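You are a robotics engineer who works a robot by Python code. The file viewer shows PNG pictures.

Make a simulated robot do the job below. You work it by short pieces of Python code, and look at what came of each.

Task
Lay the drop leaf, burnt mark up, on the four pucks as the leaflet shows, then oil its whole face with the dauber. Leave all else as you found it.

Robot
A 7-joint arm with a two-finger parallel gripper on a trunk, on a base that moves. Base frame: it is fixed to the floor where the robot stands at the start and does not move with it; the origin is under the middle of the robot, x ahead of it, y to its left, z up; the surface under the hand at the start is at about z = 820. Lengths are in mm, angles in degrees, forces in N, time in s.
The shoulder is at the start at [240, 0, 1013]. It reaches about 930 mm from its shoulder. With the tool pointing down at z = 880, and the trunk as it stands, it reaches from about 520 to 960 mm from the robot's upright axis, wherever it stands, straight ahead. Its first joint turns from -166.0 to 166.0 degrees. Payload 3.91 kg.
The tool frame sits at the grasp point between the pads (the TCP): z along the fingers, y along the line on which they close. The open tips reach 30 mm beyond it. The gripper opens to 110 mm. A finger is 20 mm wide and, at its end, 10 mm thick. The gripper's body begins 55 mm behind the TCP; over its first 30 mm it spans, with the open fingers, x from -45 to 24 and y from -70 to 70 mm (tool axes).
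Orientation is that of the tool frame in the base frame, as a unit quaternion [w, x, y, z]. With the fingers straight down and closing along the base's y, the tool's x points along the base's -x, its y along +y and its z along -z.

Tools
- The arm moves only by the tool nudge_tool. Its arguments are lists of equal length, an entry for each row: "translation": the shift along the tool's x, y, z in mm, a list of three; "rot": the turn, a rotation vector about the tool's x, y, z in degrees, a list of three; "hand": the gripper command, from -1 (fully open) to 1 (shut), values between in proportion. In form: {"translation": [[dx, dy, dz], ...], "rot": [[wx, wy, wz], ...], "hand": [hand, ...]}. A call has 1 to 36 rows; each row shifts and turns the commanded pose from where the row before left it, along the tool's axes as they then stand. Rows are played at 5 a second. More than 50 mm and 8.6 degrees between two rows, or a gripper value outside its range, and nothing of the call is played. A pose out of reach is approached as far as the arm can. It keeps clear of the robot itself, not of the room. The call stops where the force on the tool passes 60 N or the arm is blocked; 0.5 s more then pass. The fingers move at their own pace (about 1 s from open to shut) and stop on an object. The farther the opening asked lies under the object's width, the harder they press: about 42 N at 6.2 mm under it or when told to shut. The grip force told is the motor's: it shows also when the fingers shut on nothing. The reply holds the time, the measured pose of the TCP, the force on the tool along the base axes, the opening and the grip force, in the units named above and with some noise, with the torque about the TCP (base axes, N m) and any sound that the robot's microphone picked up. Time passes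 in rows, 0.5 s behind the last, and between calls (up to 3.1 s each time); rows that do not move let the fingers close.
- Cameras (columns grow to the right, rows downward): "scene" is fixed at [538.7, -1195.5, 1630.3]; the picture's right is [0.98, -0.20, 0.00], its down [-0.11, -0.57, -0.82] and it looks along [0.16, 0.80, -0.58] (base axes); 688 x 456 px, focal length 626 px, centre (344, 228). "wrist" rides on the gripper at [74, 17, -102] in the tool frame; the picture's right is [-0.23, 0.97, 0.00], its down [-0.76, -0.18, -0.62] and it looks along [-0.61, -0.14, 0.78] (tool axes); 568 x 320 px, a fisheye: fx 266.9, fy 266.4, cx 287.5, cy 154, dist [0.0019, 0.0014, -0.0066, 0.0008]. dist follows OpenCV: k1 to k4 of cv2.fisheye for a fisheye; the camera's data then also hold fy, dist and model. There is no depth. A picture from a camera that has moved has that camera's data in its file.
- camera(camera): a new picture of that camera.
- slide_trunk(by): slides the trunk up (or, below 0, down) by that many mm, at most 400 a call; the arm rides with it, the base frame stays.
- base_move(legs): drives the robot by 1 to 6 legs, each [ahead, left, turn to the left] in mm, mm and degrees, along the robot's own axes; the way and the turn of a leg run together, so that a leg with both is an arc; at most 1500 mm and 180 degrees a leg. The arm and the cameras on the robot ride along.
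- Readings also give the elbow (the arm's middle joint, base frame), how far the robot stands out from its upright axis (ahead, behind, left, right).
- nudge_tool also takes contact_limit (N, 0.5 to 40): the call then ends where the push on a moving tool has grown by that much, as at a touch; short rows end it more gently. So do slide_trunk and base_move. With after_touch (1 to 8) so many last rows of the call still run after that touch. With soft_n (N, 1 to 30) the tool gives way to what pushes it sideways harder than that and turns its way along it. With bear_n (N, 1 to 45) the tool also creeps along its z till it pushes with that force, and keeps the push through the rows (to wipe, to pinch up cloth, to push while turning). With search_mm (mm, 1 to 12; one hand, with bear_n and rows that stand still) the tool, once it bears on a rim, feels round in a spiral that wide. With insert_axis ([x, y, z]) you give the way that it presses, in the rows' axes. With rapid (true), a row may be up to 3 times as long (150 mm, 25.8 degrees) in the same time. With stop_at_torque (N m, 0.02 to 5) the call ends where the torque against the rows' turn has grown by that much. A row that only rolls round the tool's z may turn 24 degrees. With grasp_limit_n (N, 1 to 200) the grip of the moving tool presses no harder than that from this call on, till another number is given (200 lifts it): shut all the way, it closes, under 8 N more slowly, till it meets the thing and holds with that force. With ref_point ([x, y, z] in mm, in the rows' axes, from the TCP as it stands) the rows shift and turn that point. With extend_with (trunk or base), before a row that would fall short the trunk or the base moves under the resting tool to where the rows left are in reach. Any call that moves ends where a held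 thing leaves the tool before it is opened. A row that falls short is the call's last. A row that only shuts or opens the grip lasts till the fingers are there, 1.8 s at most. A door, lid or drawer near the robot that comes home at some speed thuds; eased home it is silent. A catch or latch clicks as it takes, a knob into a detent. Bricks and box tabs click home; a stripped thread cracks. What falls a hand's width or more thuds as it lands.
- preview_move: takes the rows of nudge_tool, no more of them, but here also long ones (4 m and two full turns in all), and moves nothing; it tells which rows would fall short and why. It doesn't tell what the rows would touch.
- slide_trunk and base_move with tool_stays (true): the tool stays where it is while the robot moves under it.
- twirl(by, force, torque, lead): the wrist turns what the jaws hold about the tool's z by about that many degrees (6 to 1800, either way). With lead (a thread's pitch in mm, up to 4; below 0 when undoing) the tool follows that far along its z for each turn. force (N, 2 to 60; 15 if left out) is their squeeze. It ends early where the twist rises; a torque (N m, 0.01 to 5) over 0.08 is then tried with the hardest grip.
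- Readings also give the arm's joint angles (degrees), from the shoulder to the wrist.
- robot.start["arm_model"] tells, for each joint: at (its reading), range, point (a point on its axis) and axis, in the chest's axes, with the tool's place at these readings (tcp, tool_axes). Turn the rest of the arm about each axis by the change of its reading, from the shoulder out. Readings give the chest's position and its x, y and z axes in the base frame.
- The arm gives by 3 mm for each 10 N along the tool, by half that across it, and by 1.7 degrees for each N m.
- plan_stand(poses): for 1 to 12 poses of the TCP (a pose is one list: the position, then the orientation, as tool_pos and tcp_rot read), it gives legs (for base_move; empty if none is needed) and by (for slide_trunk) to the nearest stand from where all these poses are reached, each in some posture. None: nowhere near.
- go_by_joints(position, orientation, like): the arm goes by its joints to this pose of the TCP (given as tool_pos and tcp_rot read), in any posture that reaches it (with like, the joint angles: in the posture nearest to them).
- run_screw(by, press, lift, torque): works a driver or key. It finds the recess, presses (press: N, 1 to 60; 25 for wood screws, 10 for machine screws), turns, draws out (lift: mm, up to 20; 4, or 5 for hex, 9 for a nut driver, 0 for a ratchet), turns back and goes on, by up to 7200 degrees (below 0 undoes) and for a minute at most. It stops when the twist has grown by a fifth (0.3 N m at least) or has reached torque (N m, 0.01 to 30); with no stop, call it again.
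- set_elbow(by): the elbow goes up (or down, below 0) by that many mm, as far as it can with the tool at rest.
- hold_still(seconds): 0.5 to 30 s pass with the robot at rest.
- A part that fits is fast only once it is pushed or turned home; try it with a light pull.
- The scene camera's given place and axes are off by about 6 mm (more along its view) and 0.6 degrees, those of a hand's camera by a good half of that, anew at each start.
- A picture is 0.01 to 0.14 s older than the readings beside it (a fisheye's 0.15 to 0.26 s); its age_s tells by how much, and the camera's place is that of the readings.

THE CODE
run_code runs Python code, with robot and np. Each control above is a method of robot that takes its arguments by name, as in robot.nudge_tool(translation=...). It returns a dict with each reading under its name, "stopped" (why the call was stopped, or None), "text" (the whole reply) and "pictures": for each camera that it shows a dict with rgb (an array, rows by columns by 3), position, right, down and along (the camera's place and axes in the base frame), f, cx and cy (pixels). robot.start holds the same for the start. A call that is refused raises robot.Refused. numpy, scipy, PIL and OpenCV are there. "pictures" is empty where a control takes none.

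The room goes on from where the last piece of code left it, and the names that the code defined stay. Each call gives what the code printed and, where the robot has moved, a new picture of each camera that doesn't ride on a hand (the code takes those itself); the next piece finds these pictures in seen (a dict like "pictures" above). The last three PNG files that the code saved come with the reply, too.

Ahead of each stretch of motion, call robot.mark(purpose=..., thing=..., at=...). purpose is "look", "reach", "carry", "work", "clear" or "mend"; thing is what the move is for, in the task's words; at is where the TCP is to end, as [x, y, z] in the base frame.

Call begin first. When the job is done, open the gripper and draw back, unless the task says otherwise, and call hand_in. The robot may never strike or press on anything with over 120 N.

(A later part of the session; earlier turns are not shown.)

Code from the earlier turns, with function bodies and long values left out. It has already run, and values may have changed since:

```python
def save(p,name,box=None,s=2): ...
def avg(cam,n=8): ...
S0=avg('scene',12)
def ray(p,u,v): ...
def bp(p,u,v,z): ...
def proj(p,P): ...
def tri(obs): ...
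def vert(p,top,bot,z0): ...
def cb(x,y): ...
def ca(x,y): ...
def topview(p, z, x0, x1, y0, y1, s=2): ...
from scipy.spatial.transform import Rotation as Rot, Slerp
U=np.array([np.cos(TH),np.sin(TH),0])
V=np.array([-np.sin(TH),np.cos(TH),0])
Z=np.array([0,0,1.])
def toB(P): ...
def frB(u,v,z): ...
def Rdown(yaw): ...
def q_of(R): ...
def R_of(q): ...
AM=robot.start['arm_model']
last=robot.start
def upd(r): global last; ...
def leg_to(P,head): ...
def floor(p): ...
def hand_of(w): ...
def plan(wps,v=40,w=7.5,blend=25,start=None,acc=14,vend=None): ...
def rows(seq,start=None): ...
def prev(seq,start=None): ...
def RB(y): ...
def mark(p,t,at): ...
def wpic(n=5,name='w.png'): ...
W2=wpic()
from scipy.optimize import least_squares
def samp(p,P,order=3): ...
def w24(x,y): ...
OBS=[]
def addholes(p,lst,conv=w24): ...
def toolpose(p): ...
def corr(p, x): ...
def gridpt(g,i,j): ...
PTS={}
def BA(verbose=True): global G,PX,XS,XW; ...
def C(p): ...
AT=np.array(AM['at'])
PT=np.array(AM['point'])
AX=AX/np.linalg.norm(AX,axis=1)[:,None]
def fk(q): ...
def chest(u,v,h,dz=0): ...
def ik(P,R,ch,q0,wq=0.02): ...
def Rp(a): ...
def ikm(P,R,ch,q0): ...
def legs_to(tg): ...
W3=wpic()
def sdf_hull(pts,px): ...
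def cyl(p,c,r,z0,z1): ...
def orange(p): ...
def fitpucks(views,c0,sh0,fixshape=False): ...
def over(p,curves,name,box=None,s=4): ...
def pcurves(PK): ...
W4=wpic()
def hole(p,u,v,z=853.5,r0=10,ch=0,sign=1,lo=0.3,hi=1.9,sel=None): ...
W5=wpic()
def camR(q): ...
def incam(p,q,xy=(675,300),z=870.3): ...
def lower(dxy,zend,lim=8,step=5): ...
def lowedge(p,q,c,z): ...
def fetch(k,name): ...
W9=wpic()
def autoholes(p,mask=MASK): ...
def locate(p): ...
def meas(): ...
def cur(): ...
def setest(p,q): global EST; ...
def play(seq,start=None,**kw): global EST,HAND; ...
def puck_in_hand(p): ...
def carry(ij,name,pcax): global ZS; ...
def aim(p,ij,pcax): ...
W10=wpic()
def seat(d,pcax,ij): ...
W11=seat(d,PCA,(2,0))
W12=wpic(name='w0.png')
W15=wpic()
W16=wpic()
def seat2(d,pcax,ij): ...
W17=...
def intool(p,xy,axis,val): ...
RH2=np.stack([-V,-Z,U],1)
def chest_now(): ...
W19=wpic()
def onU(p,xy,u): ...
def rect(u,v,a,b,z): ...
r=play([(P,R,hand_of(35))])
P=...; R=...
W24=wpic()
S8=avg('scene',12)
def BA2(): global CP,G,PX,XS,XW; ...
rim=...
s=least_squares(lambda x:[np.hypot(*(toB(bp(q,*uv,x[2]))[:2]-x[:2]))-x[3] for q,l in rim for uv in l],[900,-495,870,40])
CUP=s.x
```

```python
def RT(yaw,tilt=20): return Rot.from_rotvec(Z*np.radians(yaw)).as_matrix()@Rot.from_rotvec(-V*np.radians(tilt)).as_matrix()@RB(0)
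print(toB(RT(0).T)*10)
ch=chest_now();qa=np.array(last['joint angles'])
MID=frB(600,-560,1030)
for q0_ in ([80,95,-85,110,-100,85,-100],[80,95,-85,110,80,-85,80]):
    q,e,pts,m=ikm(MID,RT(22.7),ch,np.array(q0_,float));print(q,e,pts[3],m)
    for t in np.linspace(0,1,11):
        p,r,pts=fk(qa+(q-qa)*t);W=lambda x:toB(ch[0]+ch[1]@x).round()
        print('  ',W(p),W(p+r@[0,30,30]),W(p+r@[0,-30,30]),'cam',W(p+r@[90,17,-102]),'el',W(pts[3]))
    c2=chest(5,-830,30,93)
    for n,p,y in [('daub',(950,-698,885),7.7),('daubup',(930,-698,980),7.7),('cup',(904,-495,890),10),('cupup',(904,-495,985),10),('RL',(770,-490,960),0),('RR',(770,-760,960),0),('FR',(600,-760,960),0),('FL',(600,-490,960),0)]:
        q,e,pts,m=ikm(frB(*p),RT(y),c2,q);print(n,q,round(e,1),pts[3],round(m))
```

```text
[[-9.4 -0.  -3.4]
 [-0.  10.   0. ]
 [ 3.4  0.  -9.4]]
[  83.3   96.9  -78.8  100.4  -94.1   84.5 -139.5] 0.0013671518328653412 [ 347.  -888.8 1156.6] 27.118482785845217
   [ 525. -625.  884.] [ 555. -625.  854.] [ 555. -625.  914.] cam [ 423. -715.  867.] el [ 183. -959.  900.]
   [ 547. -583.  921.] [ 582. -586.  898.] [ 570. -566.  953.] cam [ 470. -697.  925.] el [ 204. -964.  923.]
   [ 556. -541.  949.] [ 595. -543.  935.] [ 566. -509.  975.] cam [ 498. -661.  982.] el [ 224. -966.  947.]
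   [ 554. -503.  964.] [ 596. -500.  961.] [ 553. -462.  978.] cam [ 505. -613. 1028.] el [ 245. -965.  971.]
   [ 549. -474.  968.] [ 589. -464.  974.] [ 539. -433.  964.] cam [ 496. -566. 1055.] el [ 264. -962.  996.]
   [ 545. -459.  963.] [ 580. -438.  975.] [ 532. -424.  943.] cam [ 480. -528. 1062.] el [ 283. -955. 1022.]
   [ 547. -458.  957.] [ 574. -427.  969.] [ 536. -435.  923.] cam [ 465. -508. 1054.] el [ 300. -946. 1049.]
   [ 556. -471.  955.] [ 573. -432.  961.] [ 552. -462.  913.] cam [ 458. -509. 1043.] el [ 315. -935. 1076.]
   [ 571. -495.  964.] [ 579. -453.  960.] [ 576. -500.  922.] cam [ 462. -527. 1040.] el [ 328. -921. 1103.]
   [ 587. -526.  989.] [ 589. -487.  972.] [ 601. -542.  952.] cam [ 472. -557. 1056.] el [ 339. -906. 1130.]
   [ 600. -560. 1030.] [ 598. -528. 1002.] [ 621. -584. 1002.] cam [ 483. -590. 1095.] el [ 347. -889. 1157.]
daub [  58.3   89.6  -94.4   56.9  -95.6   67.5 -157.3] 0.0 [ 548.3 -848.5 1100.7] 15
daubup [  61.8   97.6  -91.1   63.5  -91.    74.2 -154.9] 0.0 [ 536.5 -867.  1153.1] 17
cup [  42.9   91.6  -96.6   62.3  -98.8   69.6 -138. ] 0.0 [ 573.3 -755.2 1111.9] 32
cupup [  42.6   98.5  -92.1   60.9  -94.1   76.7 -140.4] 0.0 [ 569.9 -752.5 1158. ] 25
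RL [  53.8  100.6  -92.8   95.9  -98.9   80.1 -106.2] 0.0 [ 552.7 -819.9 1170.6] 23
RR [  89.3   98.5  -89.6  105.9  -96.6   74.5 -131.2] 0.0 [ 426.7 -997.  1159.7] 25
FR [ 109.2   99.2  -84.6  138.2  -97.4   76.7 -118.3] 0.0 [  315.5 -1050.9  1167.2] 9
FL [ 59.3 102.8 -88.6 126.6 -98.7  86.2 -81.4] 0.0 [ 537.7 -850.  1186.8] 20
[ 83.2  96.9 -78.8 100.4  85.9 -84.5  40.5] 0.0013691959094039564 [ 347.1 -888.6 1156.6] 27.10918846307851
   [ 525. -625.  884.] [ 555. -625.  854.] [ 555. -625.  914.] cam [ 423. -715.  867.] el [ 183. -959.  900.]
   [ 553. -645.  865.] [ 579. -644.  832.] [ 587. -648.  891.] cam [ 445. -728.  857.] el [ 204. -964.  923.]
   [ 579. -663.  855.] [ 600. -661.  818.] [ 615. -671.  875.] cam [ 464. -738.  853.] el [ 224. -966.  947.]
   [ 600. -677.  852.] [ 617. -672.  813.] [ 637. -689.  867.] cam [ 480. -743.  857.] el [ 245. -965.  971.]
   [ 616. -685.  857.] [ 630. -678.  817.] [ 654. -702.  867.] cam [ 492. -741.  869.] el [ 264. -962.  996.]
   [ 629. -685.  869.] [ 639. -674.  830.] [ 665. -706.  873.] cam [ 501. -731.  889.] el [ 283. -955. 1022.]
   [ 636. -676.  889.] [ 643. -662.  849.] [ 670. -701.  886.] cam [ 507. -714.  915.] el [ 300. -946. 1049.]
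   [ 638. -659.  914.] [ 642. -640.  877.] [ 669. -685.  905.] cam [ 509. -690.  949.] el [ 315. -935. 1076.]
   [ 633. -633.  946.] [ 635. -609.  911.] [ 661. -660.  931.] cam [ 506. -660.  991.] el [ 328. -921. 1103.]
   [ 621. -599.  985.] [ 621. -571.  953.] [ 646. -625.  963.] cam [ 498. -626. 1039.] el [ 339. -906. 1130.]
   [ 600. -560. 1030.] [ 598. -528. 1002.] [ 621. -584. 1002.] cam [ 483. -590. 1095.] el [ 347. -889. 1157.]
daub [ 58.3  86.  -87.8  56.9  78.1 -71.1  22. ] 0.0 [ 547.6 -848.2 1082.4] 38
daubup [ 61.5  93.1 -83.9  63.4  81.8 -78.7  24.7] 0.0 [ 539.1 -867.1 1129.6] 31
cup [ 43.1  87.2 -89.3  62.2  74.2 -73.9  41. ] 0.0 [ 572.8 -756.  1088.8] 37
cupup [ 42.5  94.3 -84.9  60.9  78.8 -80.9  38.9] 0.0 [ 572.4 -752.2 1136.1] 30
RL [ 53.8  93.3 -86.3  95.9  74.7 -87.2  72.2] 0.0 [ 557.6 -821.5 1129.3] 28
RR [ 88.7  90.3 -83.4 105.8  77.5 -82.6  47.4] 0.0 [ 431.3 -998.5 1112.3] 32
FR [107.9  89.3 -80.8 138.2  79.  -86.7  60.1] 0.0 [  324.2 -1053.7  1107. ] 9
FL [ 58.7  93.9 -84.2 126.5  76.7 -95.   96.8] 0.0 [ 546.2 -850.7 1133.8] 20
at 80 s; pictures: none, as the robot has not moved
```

```python
P,R=cur();R1=RT(22.7);sl=Slerp([0,1],Rot.from_matrix([R,R1]))
seq=plan([(frB(528,-612,960),sl(.33).as_matrix(),None),(MID,R1,hand_of(55))],v=40,w=8.3,blend=40,acc=16)
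t=robot.preview_move(**rows(seq))['text'];print(len(seq),t)
print([toB(p+r@[0,35,30]).round() for p,r,h in seq])
if t.startswith('every'):
    mark('reach','dauber',frB(950,-698,882));play(seq);W25=wpic()
```

```text
14 every row is in reach
[array([ 554., -624.,  855.]), array([ 552., -620.,  868.]), array([ 549., -614.,  885.]), array([ 546., -608.,  902.]), array([ 546., -601.,  917.]), array([ 550., -592.,  927.]), array([ 555., -583.,  936.]), array([ 561., -573.,  945.]), array([ 567., -563.,  955.]), array([ 573., -554.,  965.]), array([ 580., -544.,  976.]), array([ 587., -535.,  988.]), array([ 593., -527.,  997.]), array([ 596., -524., 1002.])]
stop: None | B [ 599.8 -559.7 1029.8] F [-0.1, 0.7, 0.0] T [0.0, 0.02, -0.01] open 55.1 0.0 
  q [70.9, 70.4, -52.1, 100.2, 59.6, -112.7, 31.7] elbow [ 370.3 -820.8 1005.5] base [169.9, -855.9, 64.1] chest z 1106.5 t 83.2
   joints allow a turn about the tool's z of [140.0, -210.0]
   stops so far 1
at 83 s; pictures: scene, w.png
```

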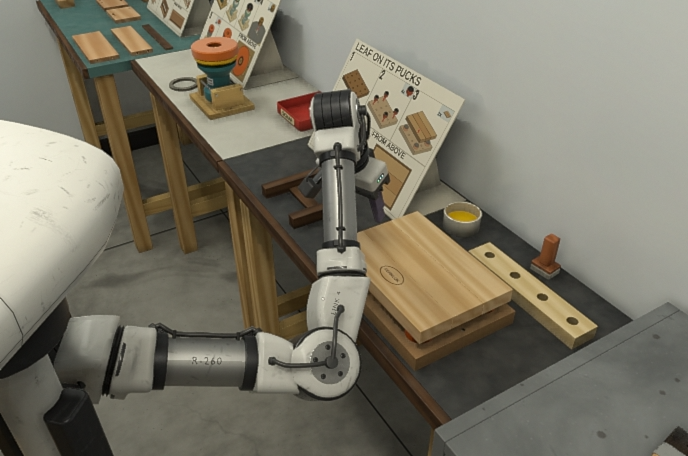

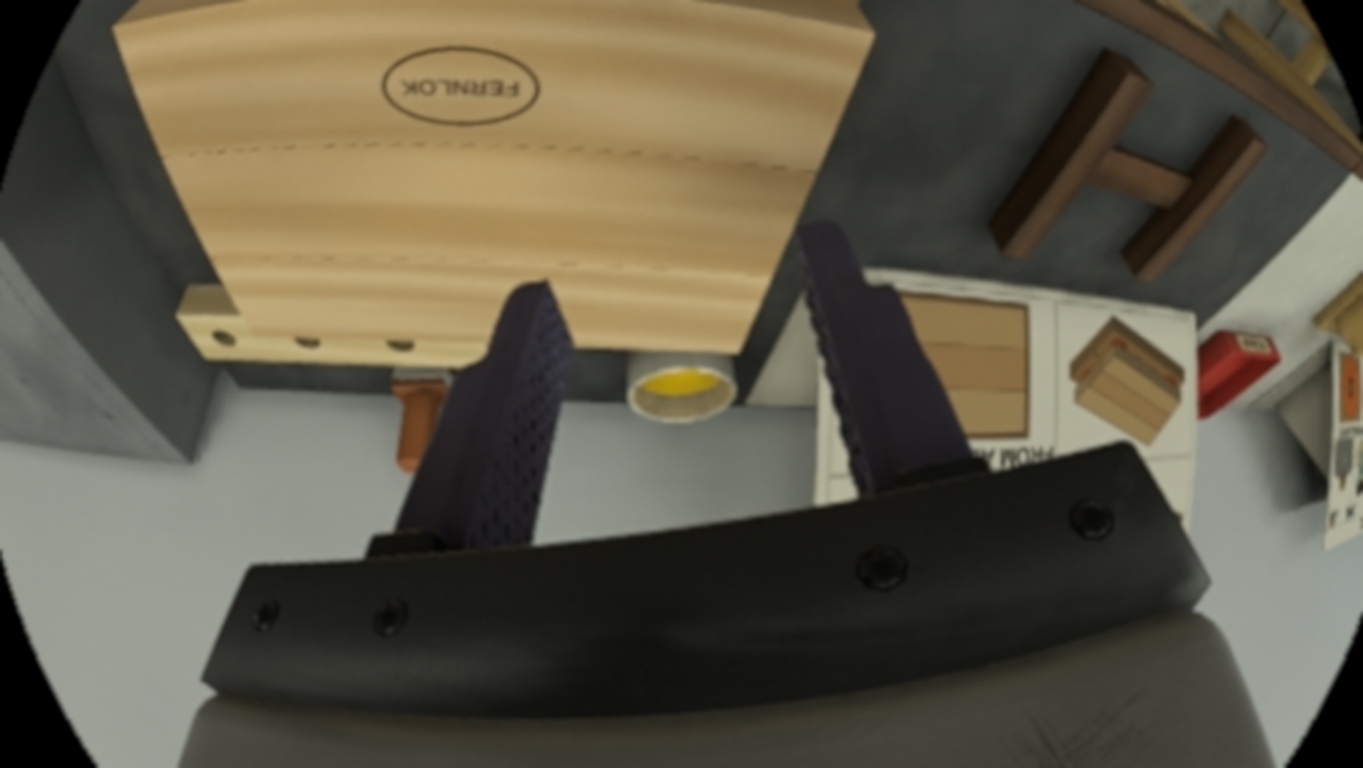

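```python
def jac(q):
    R=np.eye(3);t=np.zeros(3);a=[];o=[]
    for i in range(7):
        o.append(R@PT[i]+t);a.append(R@AX[i])
        Ri=Rot.from_rotvec(AX[i]*np.radians(q[i]-AT[i])).as_matrix();t=t+R@(PT[i]-Ri@PT[i]);R=R@Ri
    p=R@np.array(AM['tcp'])+t
    return np.array([np.r_[np.cross(a[i],p-o[i])/1000,a[i]] for i in range(7)]).T
def follow(q,seq,ch,k=0,qref=AT,sub=2):
    q=np.array(q,float);c,Rc=ch;out=[]
    for P,R,_ in seq:
        for it in range(4):
            p,r,_p=fk(q);e=np.r_[(Rc.T@(P-c)-p)/1000,Rot.from_matrix(Rc.T@R@r.T).as_rotvec()];J=jac(q);Ji=np.linalg.pinv(J)
            q=q+np.degrees(Ji@e)+(k*(np.eye(7)-Ji@J)@(qref-q) if it<2 else 0)
        out.append((q.copy(),toB(c+Rc@fk(q)[2][3])))
    return out
chA=chest(118.8,-707.6,27.2,0);chA2=chest(118.8,-707.6,27.2,92);chB=chest_now()
tests=[('rise',[113.4,58.0,-121.1,131.5,-43.0,-71.8,-1.4],seq,chB,[70.9,70.4,-52.1,100.2,59.6,-112.7,31.7]),
('carry',[38.9,58.6,-82.9,86.0,-31.4,-89.1,-4.0],plan([(frB(610,-600,927),None,None),(frB(616,-625,895),None,None)],start=(frB(591,-268,926),RH2)),chB,[103.6,59.5,-108.3,118.4,-35.5,-65.1,0.1]),
('p3',[90.2,96.6,-85.5,88.7,-83.3,94.5,-83.6],plan([(frB(865,-772,933),None,None),(frB(613,-727,933),None,None),(frB(613,-727,917),None,None)],start=(frB(865,-772,884),RB(-70))),chA,[117.0,83.7,-66.3,137.3,-76.3,110.4,-61.2]),
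('p4',[117.1,77.6,-69.5,138.6,-82.7,112.7,-61.9],plan([(frB(865,-844,955),None,None)],start=(frB(615,-728,976),RB(-70))),chA2,[93.4,92.8,-84.8,82.1,-87.7,95.5,-93.8]),
('p1',[78.5,98.3,-86.6,94.7,-81.2,92.7,-65.9],plan([(frB(865,-629,936),None,None),(frB(615,-520,936),None,None),(frB(615,-520,918),None,None)],start=(frB(865,-629,884),RB(-70))),chA,[85.7,105.3,-73.3,139.9,-67.3,88.7,-26.4])]
for n,q,s,ch,qe in tests:
    print(n,np.array(qe))
    for k in (0,0.01): print('   ',k,follow(q,s,ch,k)[-1])
```

```text
rise [  70.9   70.4  -52.1  100.2   59.6 -112.7   31.7]
    0 (array([  55.1,   57.7,  -29.1,  100.4,   36.1, -126.6,   17.1]), array([ 364.3, -734.6,  940.4]))
    0.01 (array([  50.5,   55.8,  -23. ,  100.4,   29.8, -128.9,   12.5]), array([ 361.4, -711.8,  931.3]))
carry [ 103.6   59.5 -108.3  118.4  -35.5  -65.1    0.1]
    0 (array([ 104.2,   58.6, -108.1,  118.6,  -35.3,  -64.3,   -1. ]), array([ 229.2, -937.1,  909.8]))
    0.01 (array([ 109.4,   43.4, -102. ,  118.6,  -37.2,  -54.9,  -15.8]), array([ 181.2, -898.6,  839.7]))
p3 [117.   83.7 -66.3 137.3 -76.3 110.4 -61.2]
    0 (array([122.2,  97.2, -71.8, 137.5, -71.6,  96.7, -65.2]), array([ 336.6, -954.3, 1069.2]))
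    0.01 (array([122. ,  96.6, -71.6, 137.5, -71.9,  97.3, -65. ]), array([ 337.8, -954.9, 1065.3]))
p4 [ 93.4  92.8 -84.8  82.1 -87.7  95.5 -93.8]
    0 (array([ 91.8,  83.8, -74.6,  82.4, -98.4, 104.4, -94.1]), array([ 518.8, -906.5, 1075.7]))
    0.01 (array([ 92. ,  84.8, -75.7,  82.4, -97.3, 103.4, -93.9]), array([ 517.8, -907.6, 1080.9]))
p1 [ 85.7 105.3 -73.3 139.9 -67.3  88.7 -26.4]
    0 (array([ 86. , 105.4, -73.1, 140.2, -67.4,  88.6, -26.6]), array([ 541.2, -874.2, 1118.3]))
    0.01 (array([ 86. , 105.2, -73.1, 140.2, -67.4,  88.7, -26.6]), array([ 541.5, -874.2, 1117.5]))
at 83 s; pictures: none, as the robot has not moved
```

```python
upd(robot.set_elbow(by=150))
if last['elbow'][2]>1100:
    lg=legs_to([(5,-830,30)]);print(lg)
    upd(robot.base_move(legs=lg))
    W26=wpic()
```

```text
stop: None | B [ 600.4 -558.3 1029.7] F [1.0, 0.3, -0.4] T [0.0, 0.0, 0.0] open 55.1 0.2 
  q [80.0, 86.6, -69.5, 100.2, 76.9, -95.7, 38.7] elbow [ 361.2 -874.  1094.1] base [169.9, -855.9, 64.1] chest z 1103.8 t 84.3
   stops so far 1
at 84 s; pictures: scene
```

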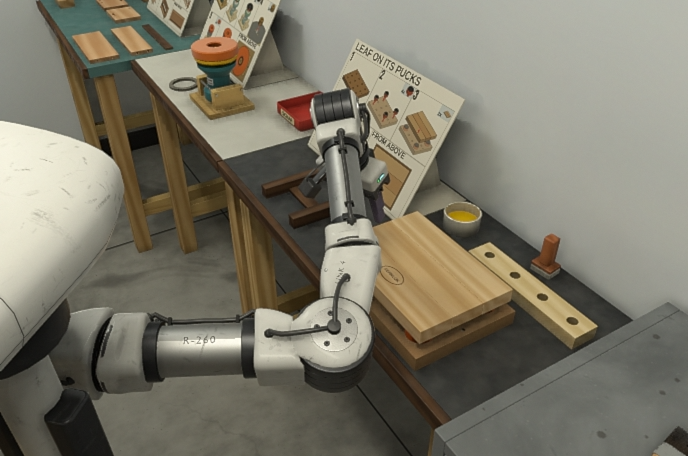

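```python
c2=chest(5,-830,30,91);q=np.array(last['joint angles']);p,r,_=fk(q);st=(c2[0]+c2[1]@p,Rot.from_matrix(c2[1]@r).as_matrix());print(toB(st[0]))
wp=[((950,-698,882),7.7),((930,-698,960),7.7),((904,-495,960),10),((904,-495,890),10),((904,-495,985),10)]
for k,u in enumerate(np.linspace(772,598,7)): wp+=[((u,v,960),7.7) for v in ((-495,-755) if k%2==0 else (-755,-495))]
zmin=1e9
for p,y in wp:
    s=plan([(frB(*p),RT(y),None)],start=st);o=follow(q,s,c2);q=o[-1][0];st=s[-1][:2];print(np.array(p),q,o[-1][1]);zmin=min(zmin,min(e[2] for _,e in o))
if zmin>1030:
    lg=legs_to([(5,-830,30)]);print(lg)
    upd(robot.base_move(legs=lg))
    W26=wpic()
```

```text
[ 785.1 -721.5 1029.9]
[ 950 -698  882] [ 57.6  80.4 -77.4  56.8  68.2 -76.3  20.4] [ 546.3 -843.3 1051.8]
[ 930 -698  960] [ 60.7  85.6 -74.6  64.   71.1 -83.5  23.5] [ 541.3 -863.2 1085.7]
[ 904 -495  960] [ 42.   87.  -76.6  61.7  68.6 -84.6  38. ] [ 573.8 -750.1 1093.7]
[ 904 -495  890] [ 42.5  81.7 -79.7  62.2  65.3 -79.4  39. ] [ 570.7 -752.6 1058.2]
[ 904 -495  985] [ 41.5  89.  -75.5  60.8  69.7 -86.3  37.4] [ 574.2 -747.4 1106.8]
[ 772. -495.  960.] [ 54.3  84.1 -77.6  96.6  67.6 -93.5  60.8] [ 555.8 -825.5 1074.8]
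[ 772. -755.  960.] [ 87.   80.5 -75.3 105.1  72.1 -90.6  36.5] [ 437.5 -989.3 1053.5]
[ 743. -755.  960.] [ 90.3  79.8 -75.4 111.2  72.4 -91.9  39. ] [  420.7 -1001.   1048.8]
[ 743. -495.  960.] [ 56.   83.8 -77.8 102.6  67.9 -95.1  64.9] [ 552.  -835.3 1072.5]
[ 714. -495.  960.] [ 57.3  83.3 -77.8 108.3  68.2 -96.9  68.8] [ 548.8 -843.  1069.7]
[ 714. -755.  960.] [ 93.5  79.1 -75.4 117.   72.9 -93.   41.4] [  403.8 -1011.5  1044.7]
[ 685. -755.  960.] [ 96.6  78.4 -75.4 122.6  73.4 -94.2  43.6] [  386.7 -1020.8  1040.5]
[ 685. -495.  960.] [ 58.4  83.2 -78.1 113.7  68.8 -98.3  72.9] [ 546.2 -849.1 1068.8]
[ 656. -495.  960.] [  59.1   82.9  -78.   118.7   69.3 -100.1   76.9] [ 544.3 -853.  1066.6]
[ 656. -755.  960.] [ 99.7  77.8 -75.4 127.9  74.1 -95.3  45.6] [  369.3 -1028.9  1036.4]
[ 627. -755.  960.] [102.8  77.1 -75.3 133.2  74.9 -96.4  47.5] [  351.5 -1036.1  1032.5]
[ 627. -495.  960.] [  59.5   83.   -78.2  123.6   70.3 -101.3   81.3] [ 543.3 -855.5 1067.6]
[ 598. -495.  960.] [  59.5   82.8  -78.1  128.2   71.1 -103.1   85.6] [ 543.3 -855.1 1066.1]
[ 598. -755.  960.] [105.9  76.3 -75.  138.2  75.8 -97.5  49.3] [  333.5 -1042.   1027.9]
at 84 s; pictures: none, as the robot has not moved
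```

```python
lg=legs_to([(5,-830,30)]);print(lg)
r=upd(robot.base_move(legs=lg))
W26=wpic(name='w0.png')
RD=RT(7.7);DG=frB(950.3,-698,880)
if not r['stopped']:
    seq=plan([(DG-RD[:,2]*72,RD,None)],v=40,acc=12);t=robot.preview_move(**rows(seq))['text'];print(t)
    if t.startswith('every'): play(seq);W27=wpic()
```

```text
[[122.27833762797432, -50.62935304460341, -14.799999999999999]]
stop: None | B [ 779.  -716.6 1031. ] F [-0.3, -0.1, 0.1] T [0.0, -0.03, -0.02] open 55.1 0.0 
  q [80.0, 86.5, -69.5, 100.2, 76.8, -95.7, 38.7] elbow [ 466.9 -961.3 1096.1] base [275.8, -784.3, 49.8] chest z 1104.6 t 86.1
   stops so far 1
every row is in reach
stop: None | B [ 926.8 -702.4  946.8] F [0.0, 0.2, 0.7] T [-0.03, -0.01, 0.02] open 55.1 0.2 
  q [61.4, 83.9, -74.5, 63.9, 69.7, -82.5, 22.9] elbow [ 537.  -862.5 1075.9] base [276.1, -784.1, 49.8] chest z 1106.3 t 87.8
   joints allow a turn about the tool's z of [200.0, -190.0]
   stops so far 1
at 88 s; pictures: scene, w0.png, w.png
```

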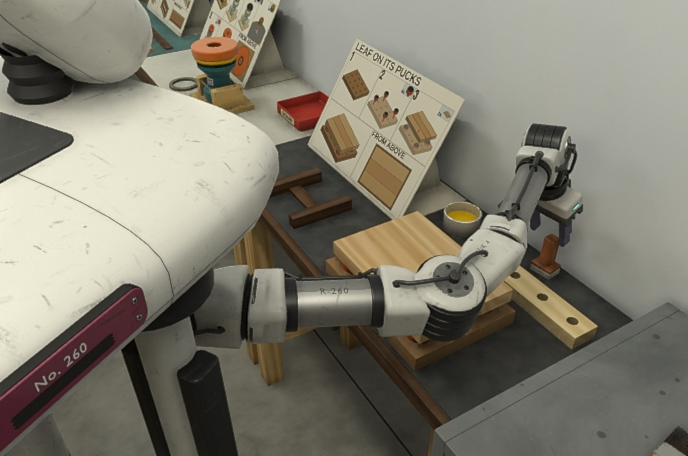

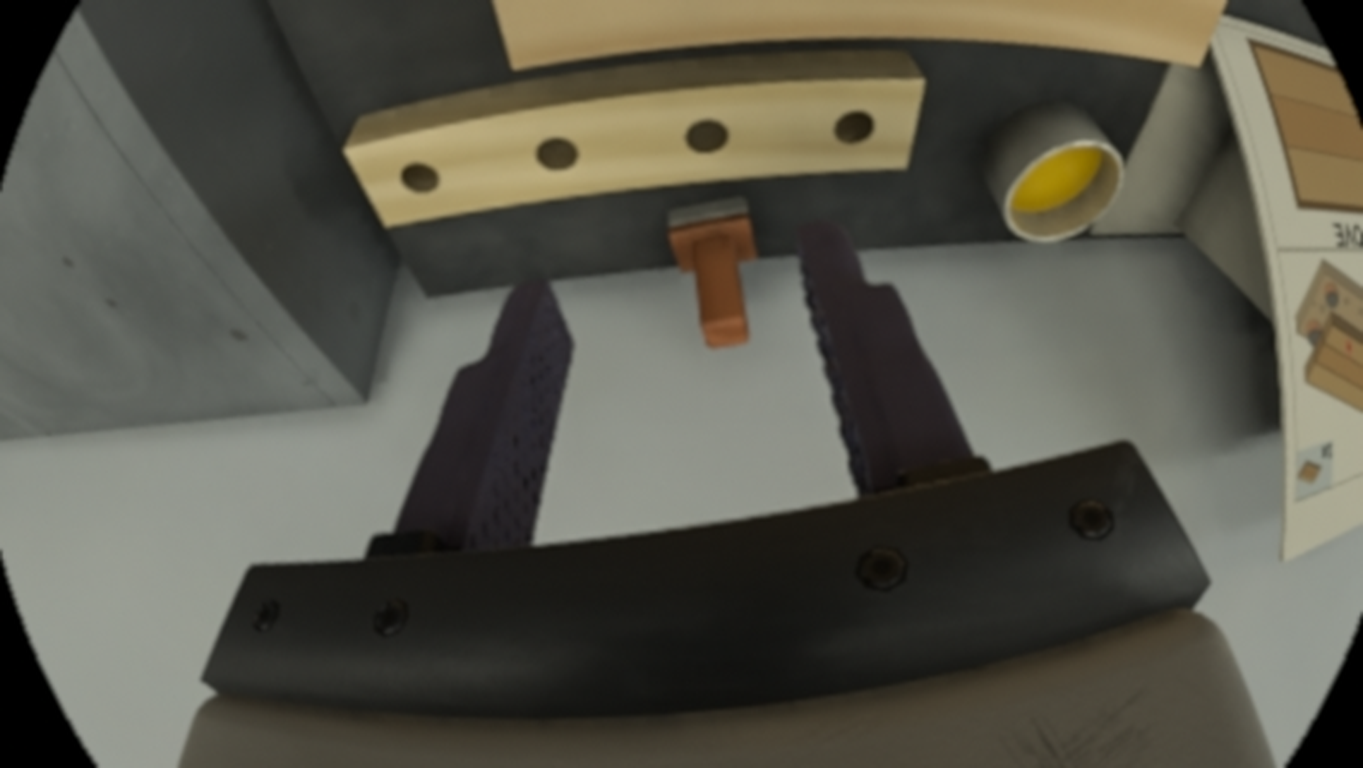

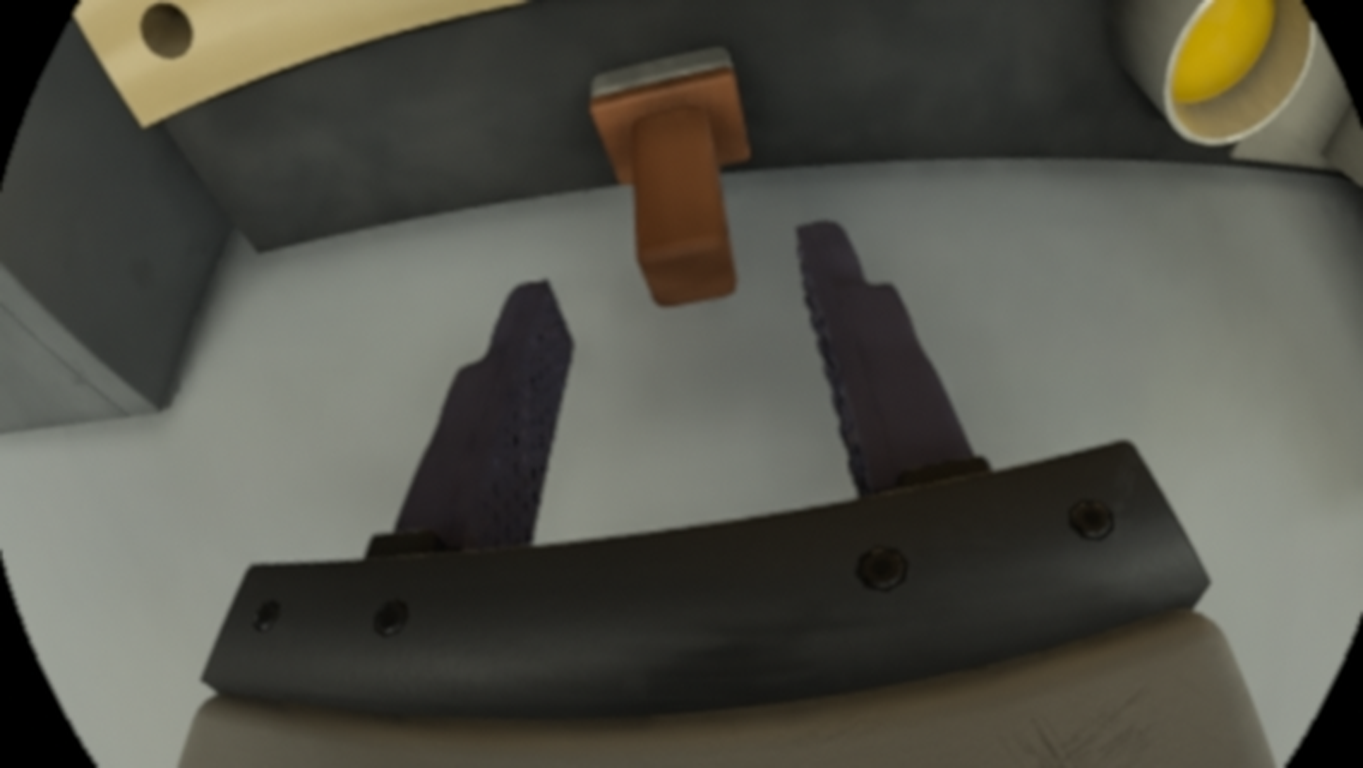

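```python
q=C(W27)
cs=np.array([toB(bp(q,*w24(*xy),838)) for xy in [(590,102),(733,68),(751,160)]]);print(cs,(cs[0]+cs[2])/2,np.degrees(np.arctan2(*(cs[0]-cs[1])[:2]*[1,-1])))
print('top',toB(bp(q,*w24(688,273),901)),tri([(q,*w24(688,273)),(C(W26),*w24(724,331)),(C(W12),*w24(1258,127))])[0]@np.array([U,V,Z]).T)
print('leaf',[toB(bp(C(W25),*w24(*xy),897.5))[:2] for xy in [(114,29),(875,35),(738,354),(254,334)]],[toB(bp(C(W26),*w24(*xy),897.5))[:2] for xy in [(513,69),(1200,66)]])
rim2=rim+[(C(W26),[w24(*a) for a in [(1006,212),(1025,170),(1085,142),(1121,170),(1100,218),(1045,240)]]),(C(W27),[w24(*a) for a in [(1167,95),(1182,35),(1213,141),(1280,105),(1310,45)]]),(C(W25),[w24(*a) for a in [(631,397),(680,420),(734,390),(682,368)]])]
s=least_squares(lambda x:[np.hypot(*(toB(bp(q,*uv,x[2]))[:2]-x[:2]))-x[3] for q,l in rim2 for uv in l],CUP);print('cup rim',s.x,np.std(s.fun));CUP=s.x
dc=(cs[0]+cs[2])/2
assert np.hypot(dc[0]-950.3,dc[1]+698)<4
DC=frB((dc[0]+950.3)/2,(2*dc[1]-698)/3,820)
DG=DC+frB(-2.5,-0.3,63)
r=play(plan([(DG,RD,None)],v=22,acc=9))
if not r['stopped'] and np.linalg.norm(r['force'])<4:
    P,R=cur();play([(P,R,1.0)])
W28=wpic()
```

```text
[[ 937.5 -722.7  838. ]
 [ 931.1 -677.5  838. ]
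 [ 969.6 -672.4  838. ]] [ 953.6 -697.6  838. ] 8.102461778782708
top [ 953. -698.  901.] [ 948.9 -698.8  904. ]
leaf [array([ 588.8, -766.6]), array([ 587.7, -484.1]), array([ 789.3, -484.4]), array([ 785.8, -764.7])] [array([ 788.4, -767.1]), array([ 788.9, -482.7])]
cup rim [ 905.3 -494.5  858.4   38.9] 1.470066473743462
stop: None | B [ 950.2 -698.   882. ] F [-0.5, -0.6, 0.3] T [0.01, 0.01, -0.01] open 55.1 0.1 
  q [56.9, 80.6, -77.2, 54.6, 68.5, -75.7, 19.2] elbow [ 543.6 -836.3 1052.5] base [276.1, -784.0, 49.8] chest z 1104.7 t 89.2
   joints allow a turn about the tool's z of [160.0, -190.0]
   stops so far 1
stop: None | B [ 950.2 -698.1  882.1] F [-0.2, 0.6, -0.9] T [0.02, 0.01, 0.0] open 23.2 41.3 
  q [56.9, 80.5, -77.2, 54.7, 68.4, -75.7, 19.3] elbow [ 542.6 -837.5 1056.7] base [276.1, -784.0, 49.8] chest z 1104.8 t 90.4
   mean force [0.02, 0.02, 0.13]
   joints allow a turn about the tool's z of [160.0, -190.0]
   stops so far 1
at 90 s; pictures: scene, w.png
```

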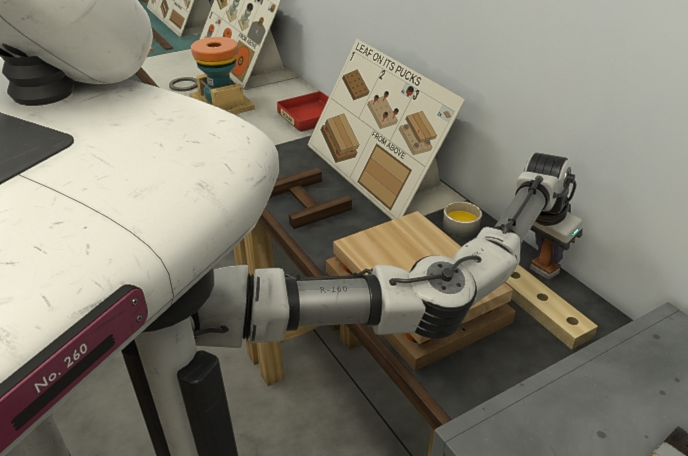

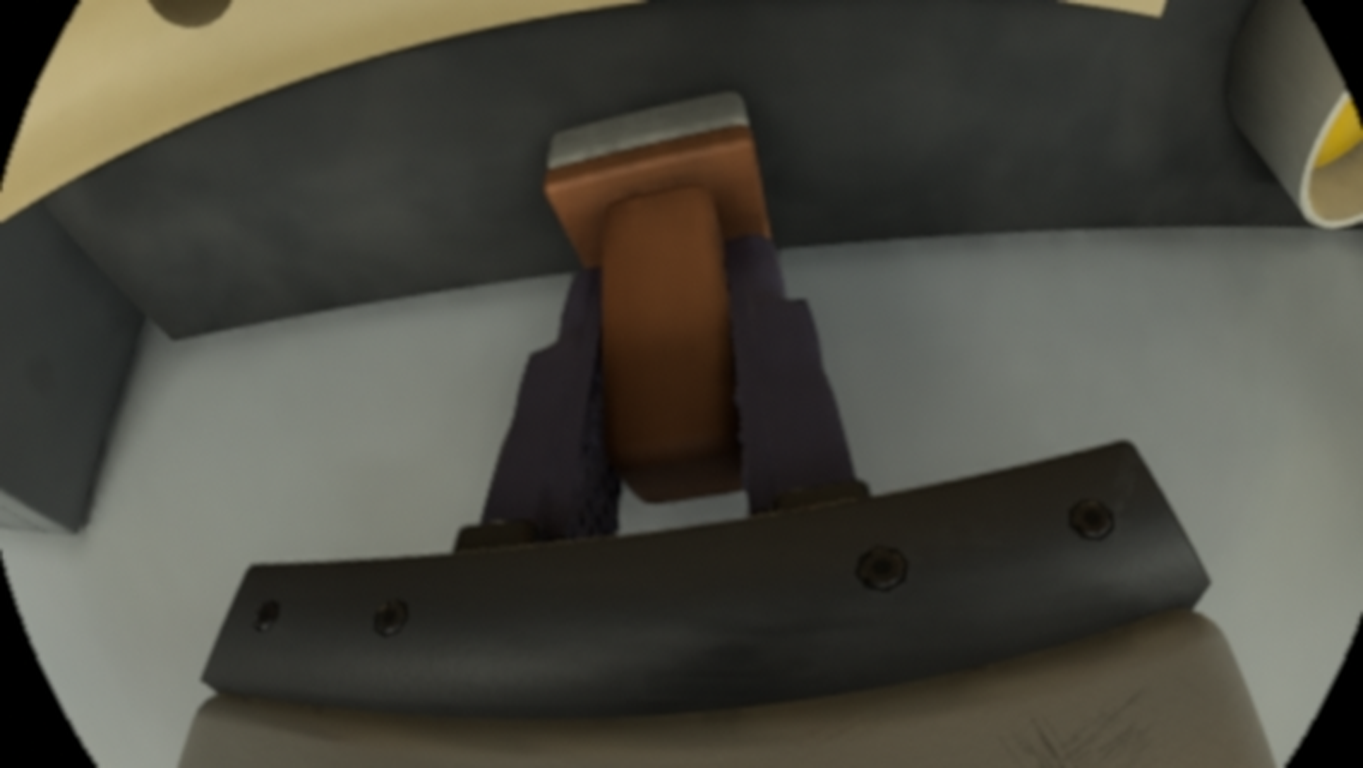

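```python
PD,RD0=cur();q=C(W28)
cs=np.array([toB(bp(q,*w24(*xy),838)) for xy in [(544,186),(751,135)]]);print(cs,cs.mean(0)+18*np.array([np.cos(.14),np.sin(.14),0]),toB(DC),toB(PD))
PAD=RD0.T@(DC-PD);print(PAD)
def Ryaw(y): return Rot.from_rotvec(Z*np.radians(y-7.7)).as_matrix()@RD0
def at(u,v,z,y=0): R=Ryaw(y);return (frB(u,v,z)-R@PAD,R,1.0)
def padpos(): P,R=cur();return toB(P+R@PAD)
CY=12
mark('carry','dauber to the oil',at(CUP[0],CUP[1],831,CY)[0])
seq=plan([at(944,-698,880,7.7),at(CUP[0]+3,CUP[1]-25,884,CY),at(CUP[0],CUP[1],872,CY)],v=38,acc=10,blend=30);prev(seq)
play(seq)
W29=wpic();S9=avg('scene',4);save(S9,'a.png',(380,80,560,260),5)
```

```text
[[ 938.3 -723.7  838. ]
 [ 931.2 -677.8  838. ]] [ 952.6 -698.2  838. ] [ 951.9 -697.7  820. ] [ 949.8 -698.   882.6]
[19.4 -0.1 59.6]
10 every row is in reach
stop: None | B [ 904.3 -494.4  932.5] F [-0.1, 1.2, -0.1] T [-0.01, 0.01, -0.02] open 23.2 42.4 
  q [42.0, 84.8, -77.0, 60.0, 67.6, -82.2, 35.2] elbow [ 567.3 -746.6 1078.9] base [276.1, -784.1, 49.8] chest z 1104.5 t 92.8
   joints allow a turn about the tool's z of [140.0, -210.0]
   stops so far 1
at 93 s; pictures: scene, w.png, a.png
```

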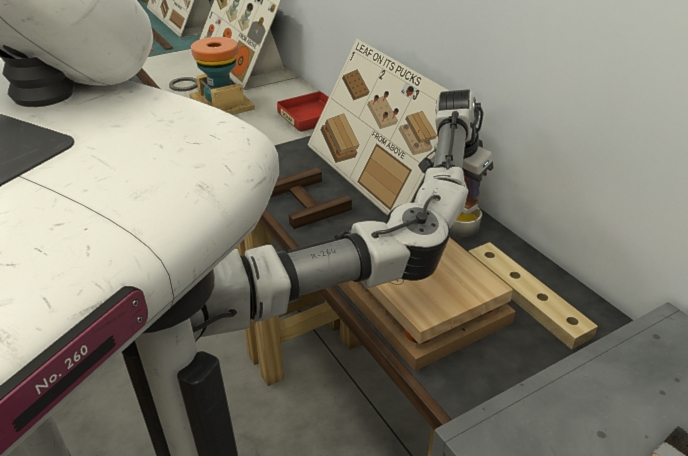

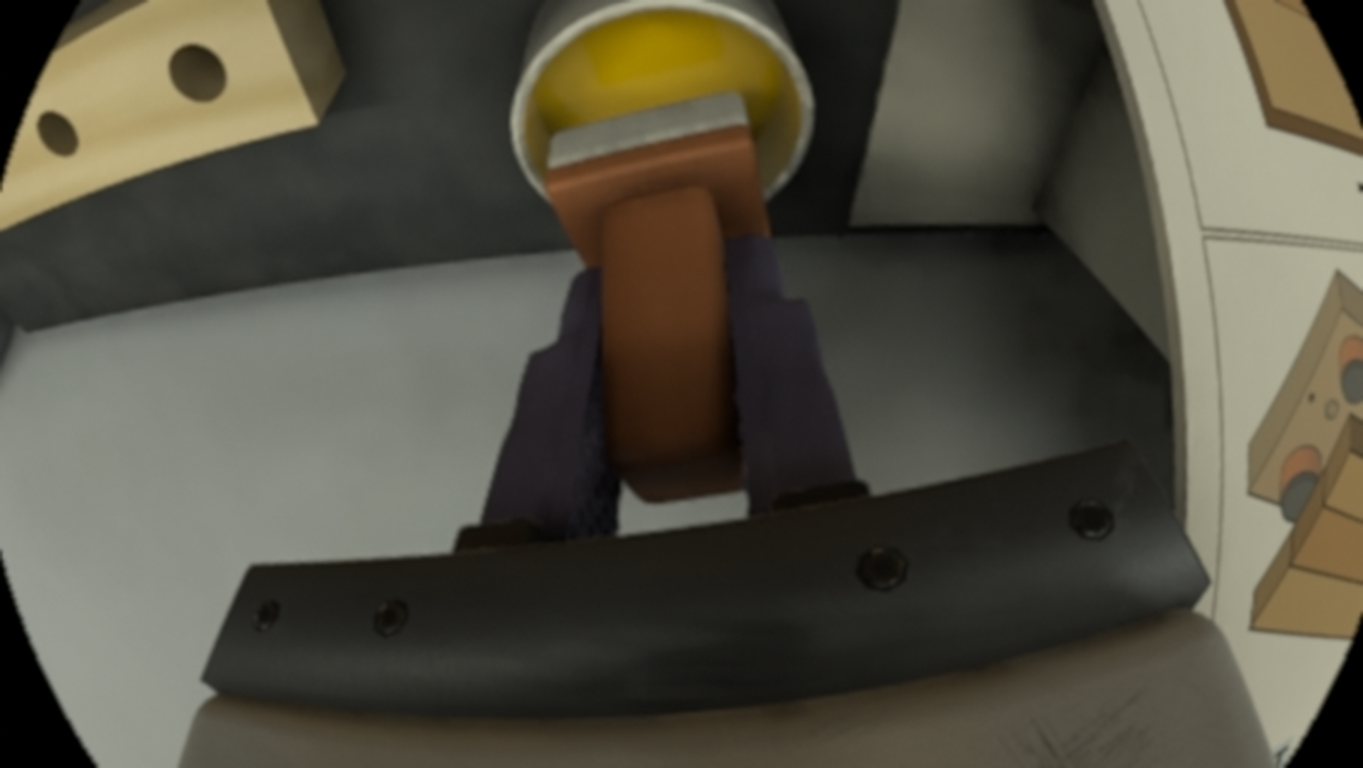

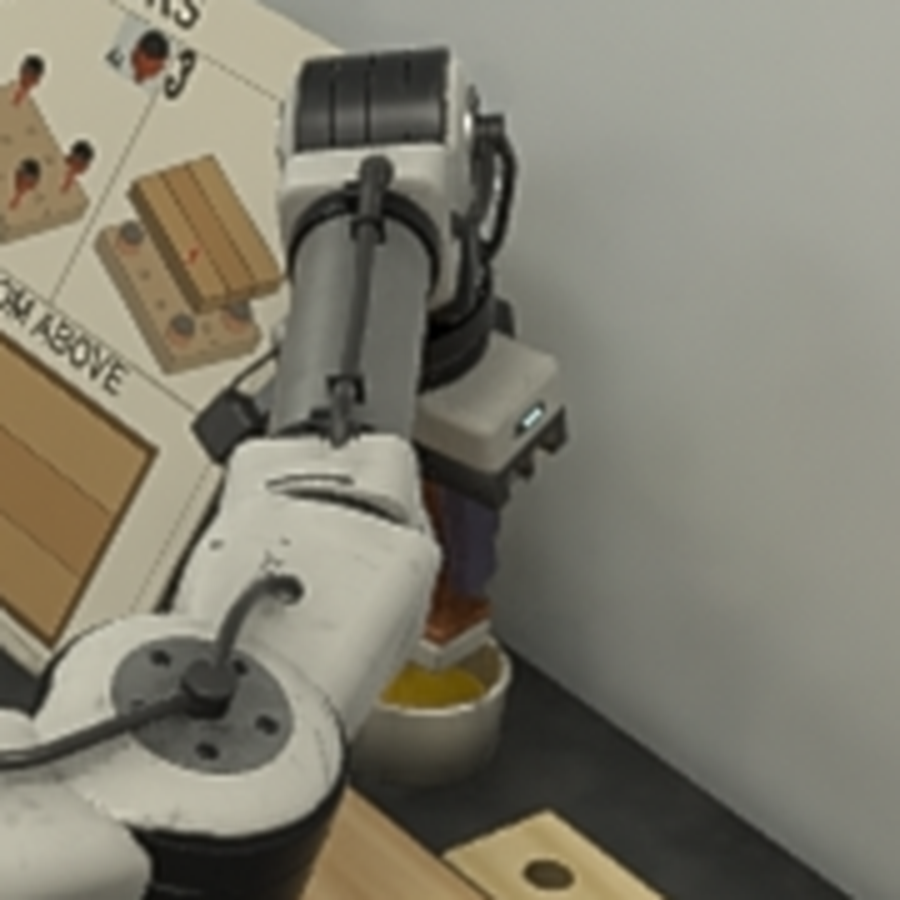

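```python
q=C(W29);pts=np.array([toB(bp(q,*w24(*a),858.4))[:2] for a in [(517,125),(530,70),(580,22),(660,4),(750,20),(795,65),(807,110),(792,165),(533,180)]])
s=least_squares(lambda x:np.hypot(*(pts-x[:2]).T)-x[2],[905,-494,39]);Pm,Rm=meas();dd=s.x[:2]-toB(Pm+Rm@PAD)[:2];print(s.x,dd,padpos())
print('leaflet edge',[toB(bp(q,*w24(*a),z)) for a,z in [((1172,400),990),((1150,150),945)]])
CU=(padpos()[:2]+dd)*.6+.4*CUP[:2];print(CU)
mark('work','dip the dauber in the oil',at(*CU,829,CY)[0])
seq=plan([at(*CU,862,CY),at(*CU,829,CY)],v=14,acc=7,blend=3)
play(seq+[seq[-1]]*4)
W30=wpic()
```

```text
[ 906.3 -492.9   38.8] [0.1 0.8] [ 905.5 -494.3  871.5]
leaflet edge [array([ 819.8, -478.6,  990. ]), array([ 842.8, -433.7,  945. ])]
[ 905.4 -493.9]
stop: None | B [ 904.6 -494.7  892.1] F [-0.1, 0.5, -0.6] T [-0.01, 0.03, 0.01] open 23.2 41.8 
  q [42.1, 81.2, -78.0, 60.0, 65.0, -79.5, 35.4] elbow [ 565.7 -748.6 1056.8] base [276.1, -784.0, 49.8] chest z 1104.5 t 94.7
   mean force [0.02, 0.0, -0.1]
   joints allow a turn about the tool's z of [140.0, -210.0]
   stops so far 1
at 95 s; pictures: scene, w.png
```

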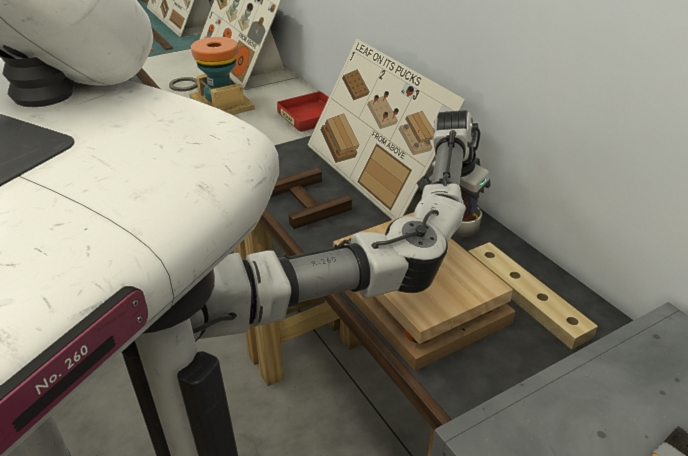

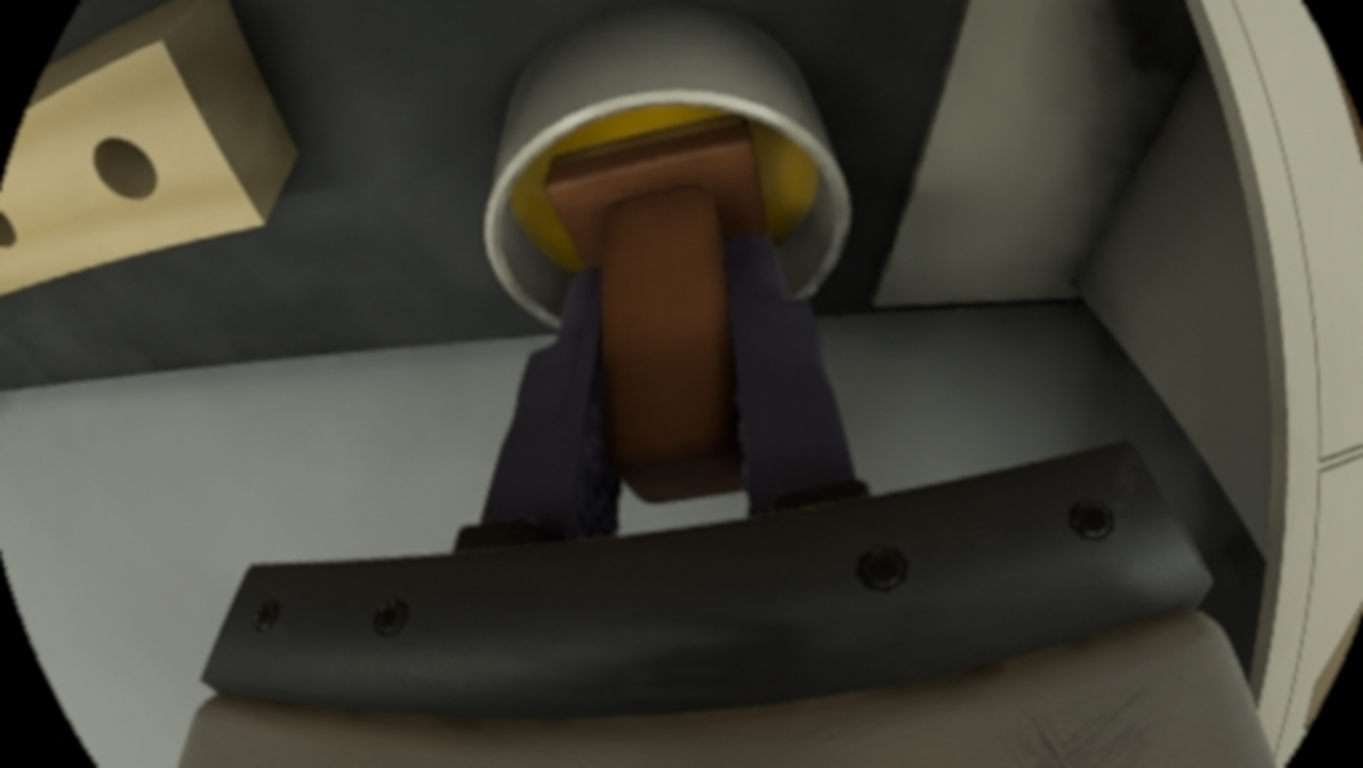

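```python
US=np.linspace(773,600,7);VL,VR=-500,-749;ZL=897.5
def toleaf(u,v):
    mark('carry','dauber to the leaf',at(u,v,ZL)[0])
    play(plan([at(*CU,875,CY),at(CU[0]-8,CU[1]-3,922,CY),at(u,v,920,0),at(u,v,904,0)],v=36,acc=10,blend=18))
    return play([at(u,v,z) for z in (901,898.5,896.5,895)],contact_limit=4)
toleaf(US[0],VL);print(padpos(),Rot.from_matrix(Ryaw(0).T@meas()[1]).as_rotvec(degrees=True))
W31=wpic()
```

```text
stop: None | B [ 769.7 -499.   967. ] F [0.3, -0.3, 0.1] T [-0.02, 0.0, -0.01] open 23.2 42.1 
  q [53.6, 84.1, -77.2, 95.2, 66.1, -96.2, 67.3] elbow [ 549.7 -821.  1082.5] base [276.1, -784.0, 49.8] chest z 1109.9 t 97.2
   joints allow a turn about the tool's z of [120.0, -240.0]
   stops so far 1
stop: stopped in row 4: the force on the tool changed by as much as was asked; the commanded pose now lies on the row's line, as far along as the tool got | B [ 771.4 -498.4  961.3] F [0.2, 0.2, 0.8] T [0.01, -0.02, 0.0] open 23.2 41.7 
  q [53.7, 83.6, -77.4, 95.4, 65.6, -95.9, 67.3] elbow [ 552.8 -817.4 1074.6] base [276.1, -784.1, 49.8] chest z 1109.6 t 98.6
   joints allow a turn about the tool's z of [120.0, -240.0]
   stops so far 1
   stopped in row 4 the force on the tool changed by as much as was asked; the commanded pose now lies on the row's line, as far along as the tool got
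[ 773.7 -498.8  898.7] [ 0.3 -0.  -0.4]
at 99 s; pictures: scene, w.png
```

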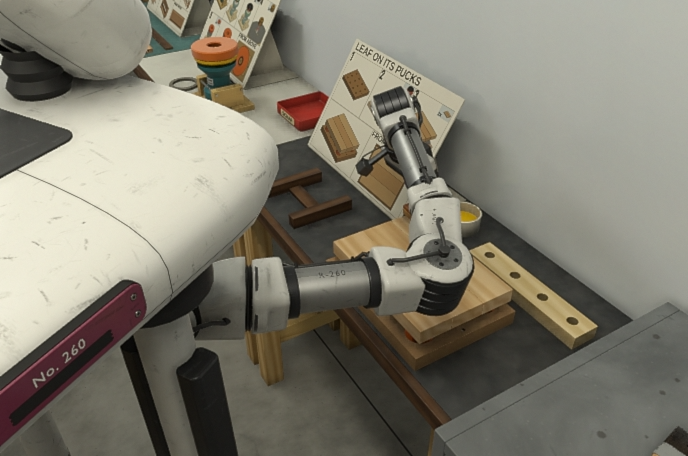

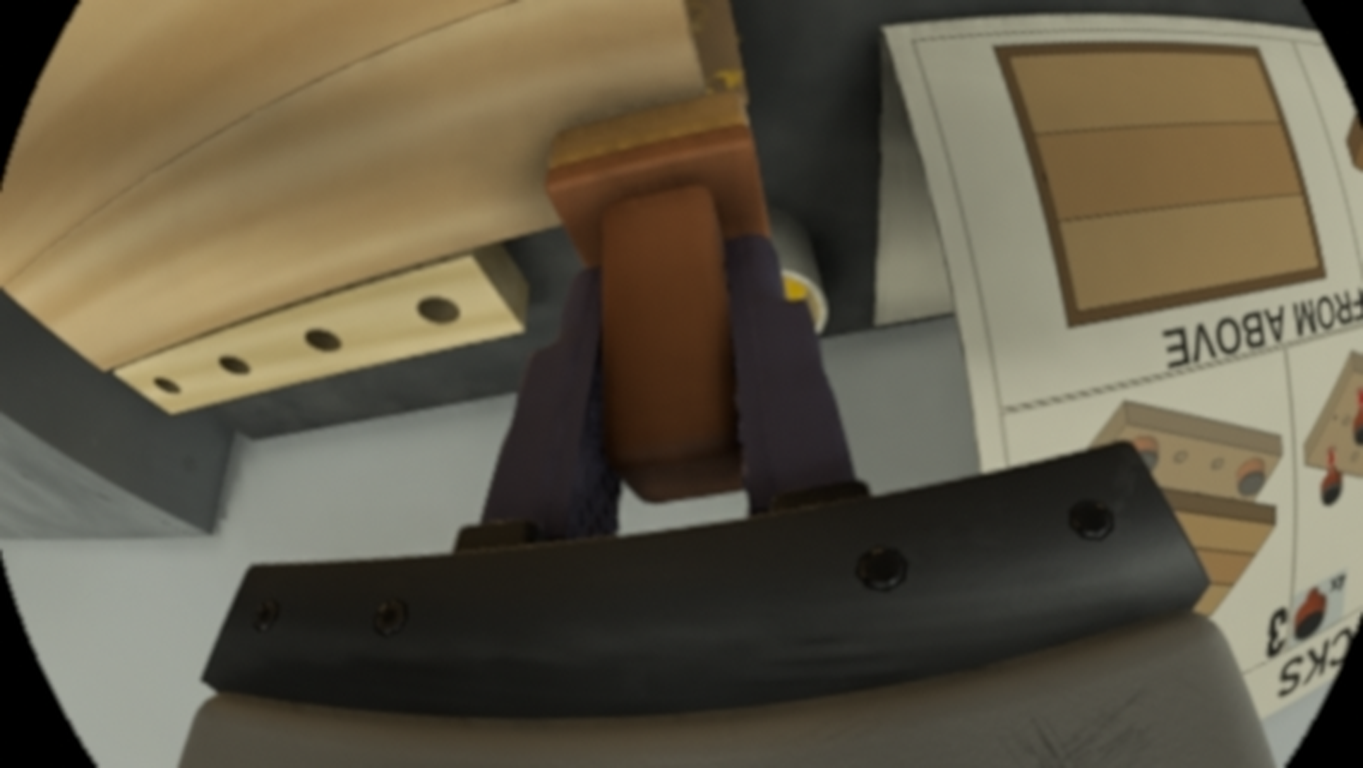

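```python
save(W31,'a.png',(215,0,365,100),8)
print(toB(bp(C(W31),*w24(725,78),848.5)),toB(bp(C(W31),*w24(700,70),897.5)),toB(bp(C(W31),*w24(520,236),897.5)),toB(bp(C(W31),*w24(108,370),897.5)))
p=robot.camera(camera='wrist')['pictures']['wrist'];save(p,'b.png',(215,0,365,100),8)
S10=avg('scene',6);save(S10,'c.png',(380,160,520,280),7)
```

```text
[ 784.2 -480.4  848.5] [ 749.3 -485.8  897.5] [ 788.  -545.8  897.5] [ 787.7 -766.3  897.5]
at 103 s; pictures: a.png, b.png, c.png
```

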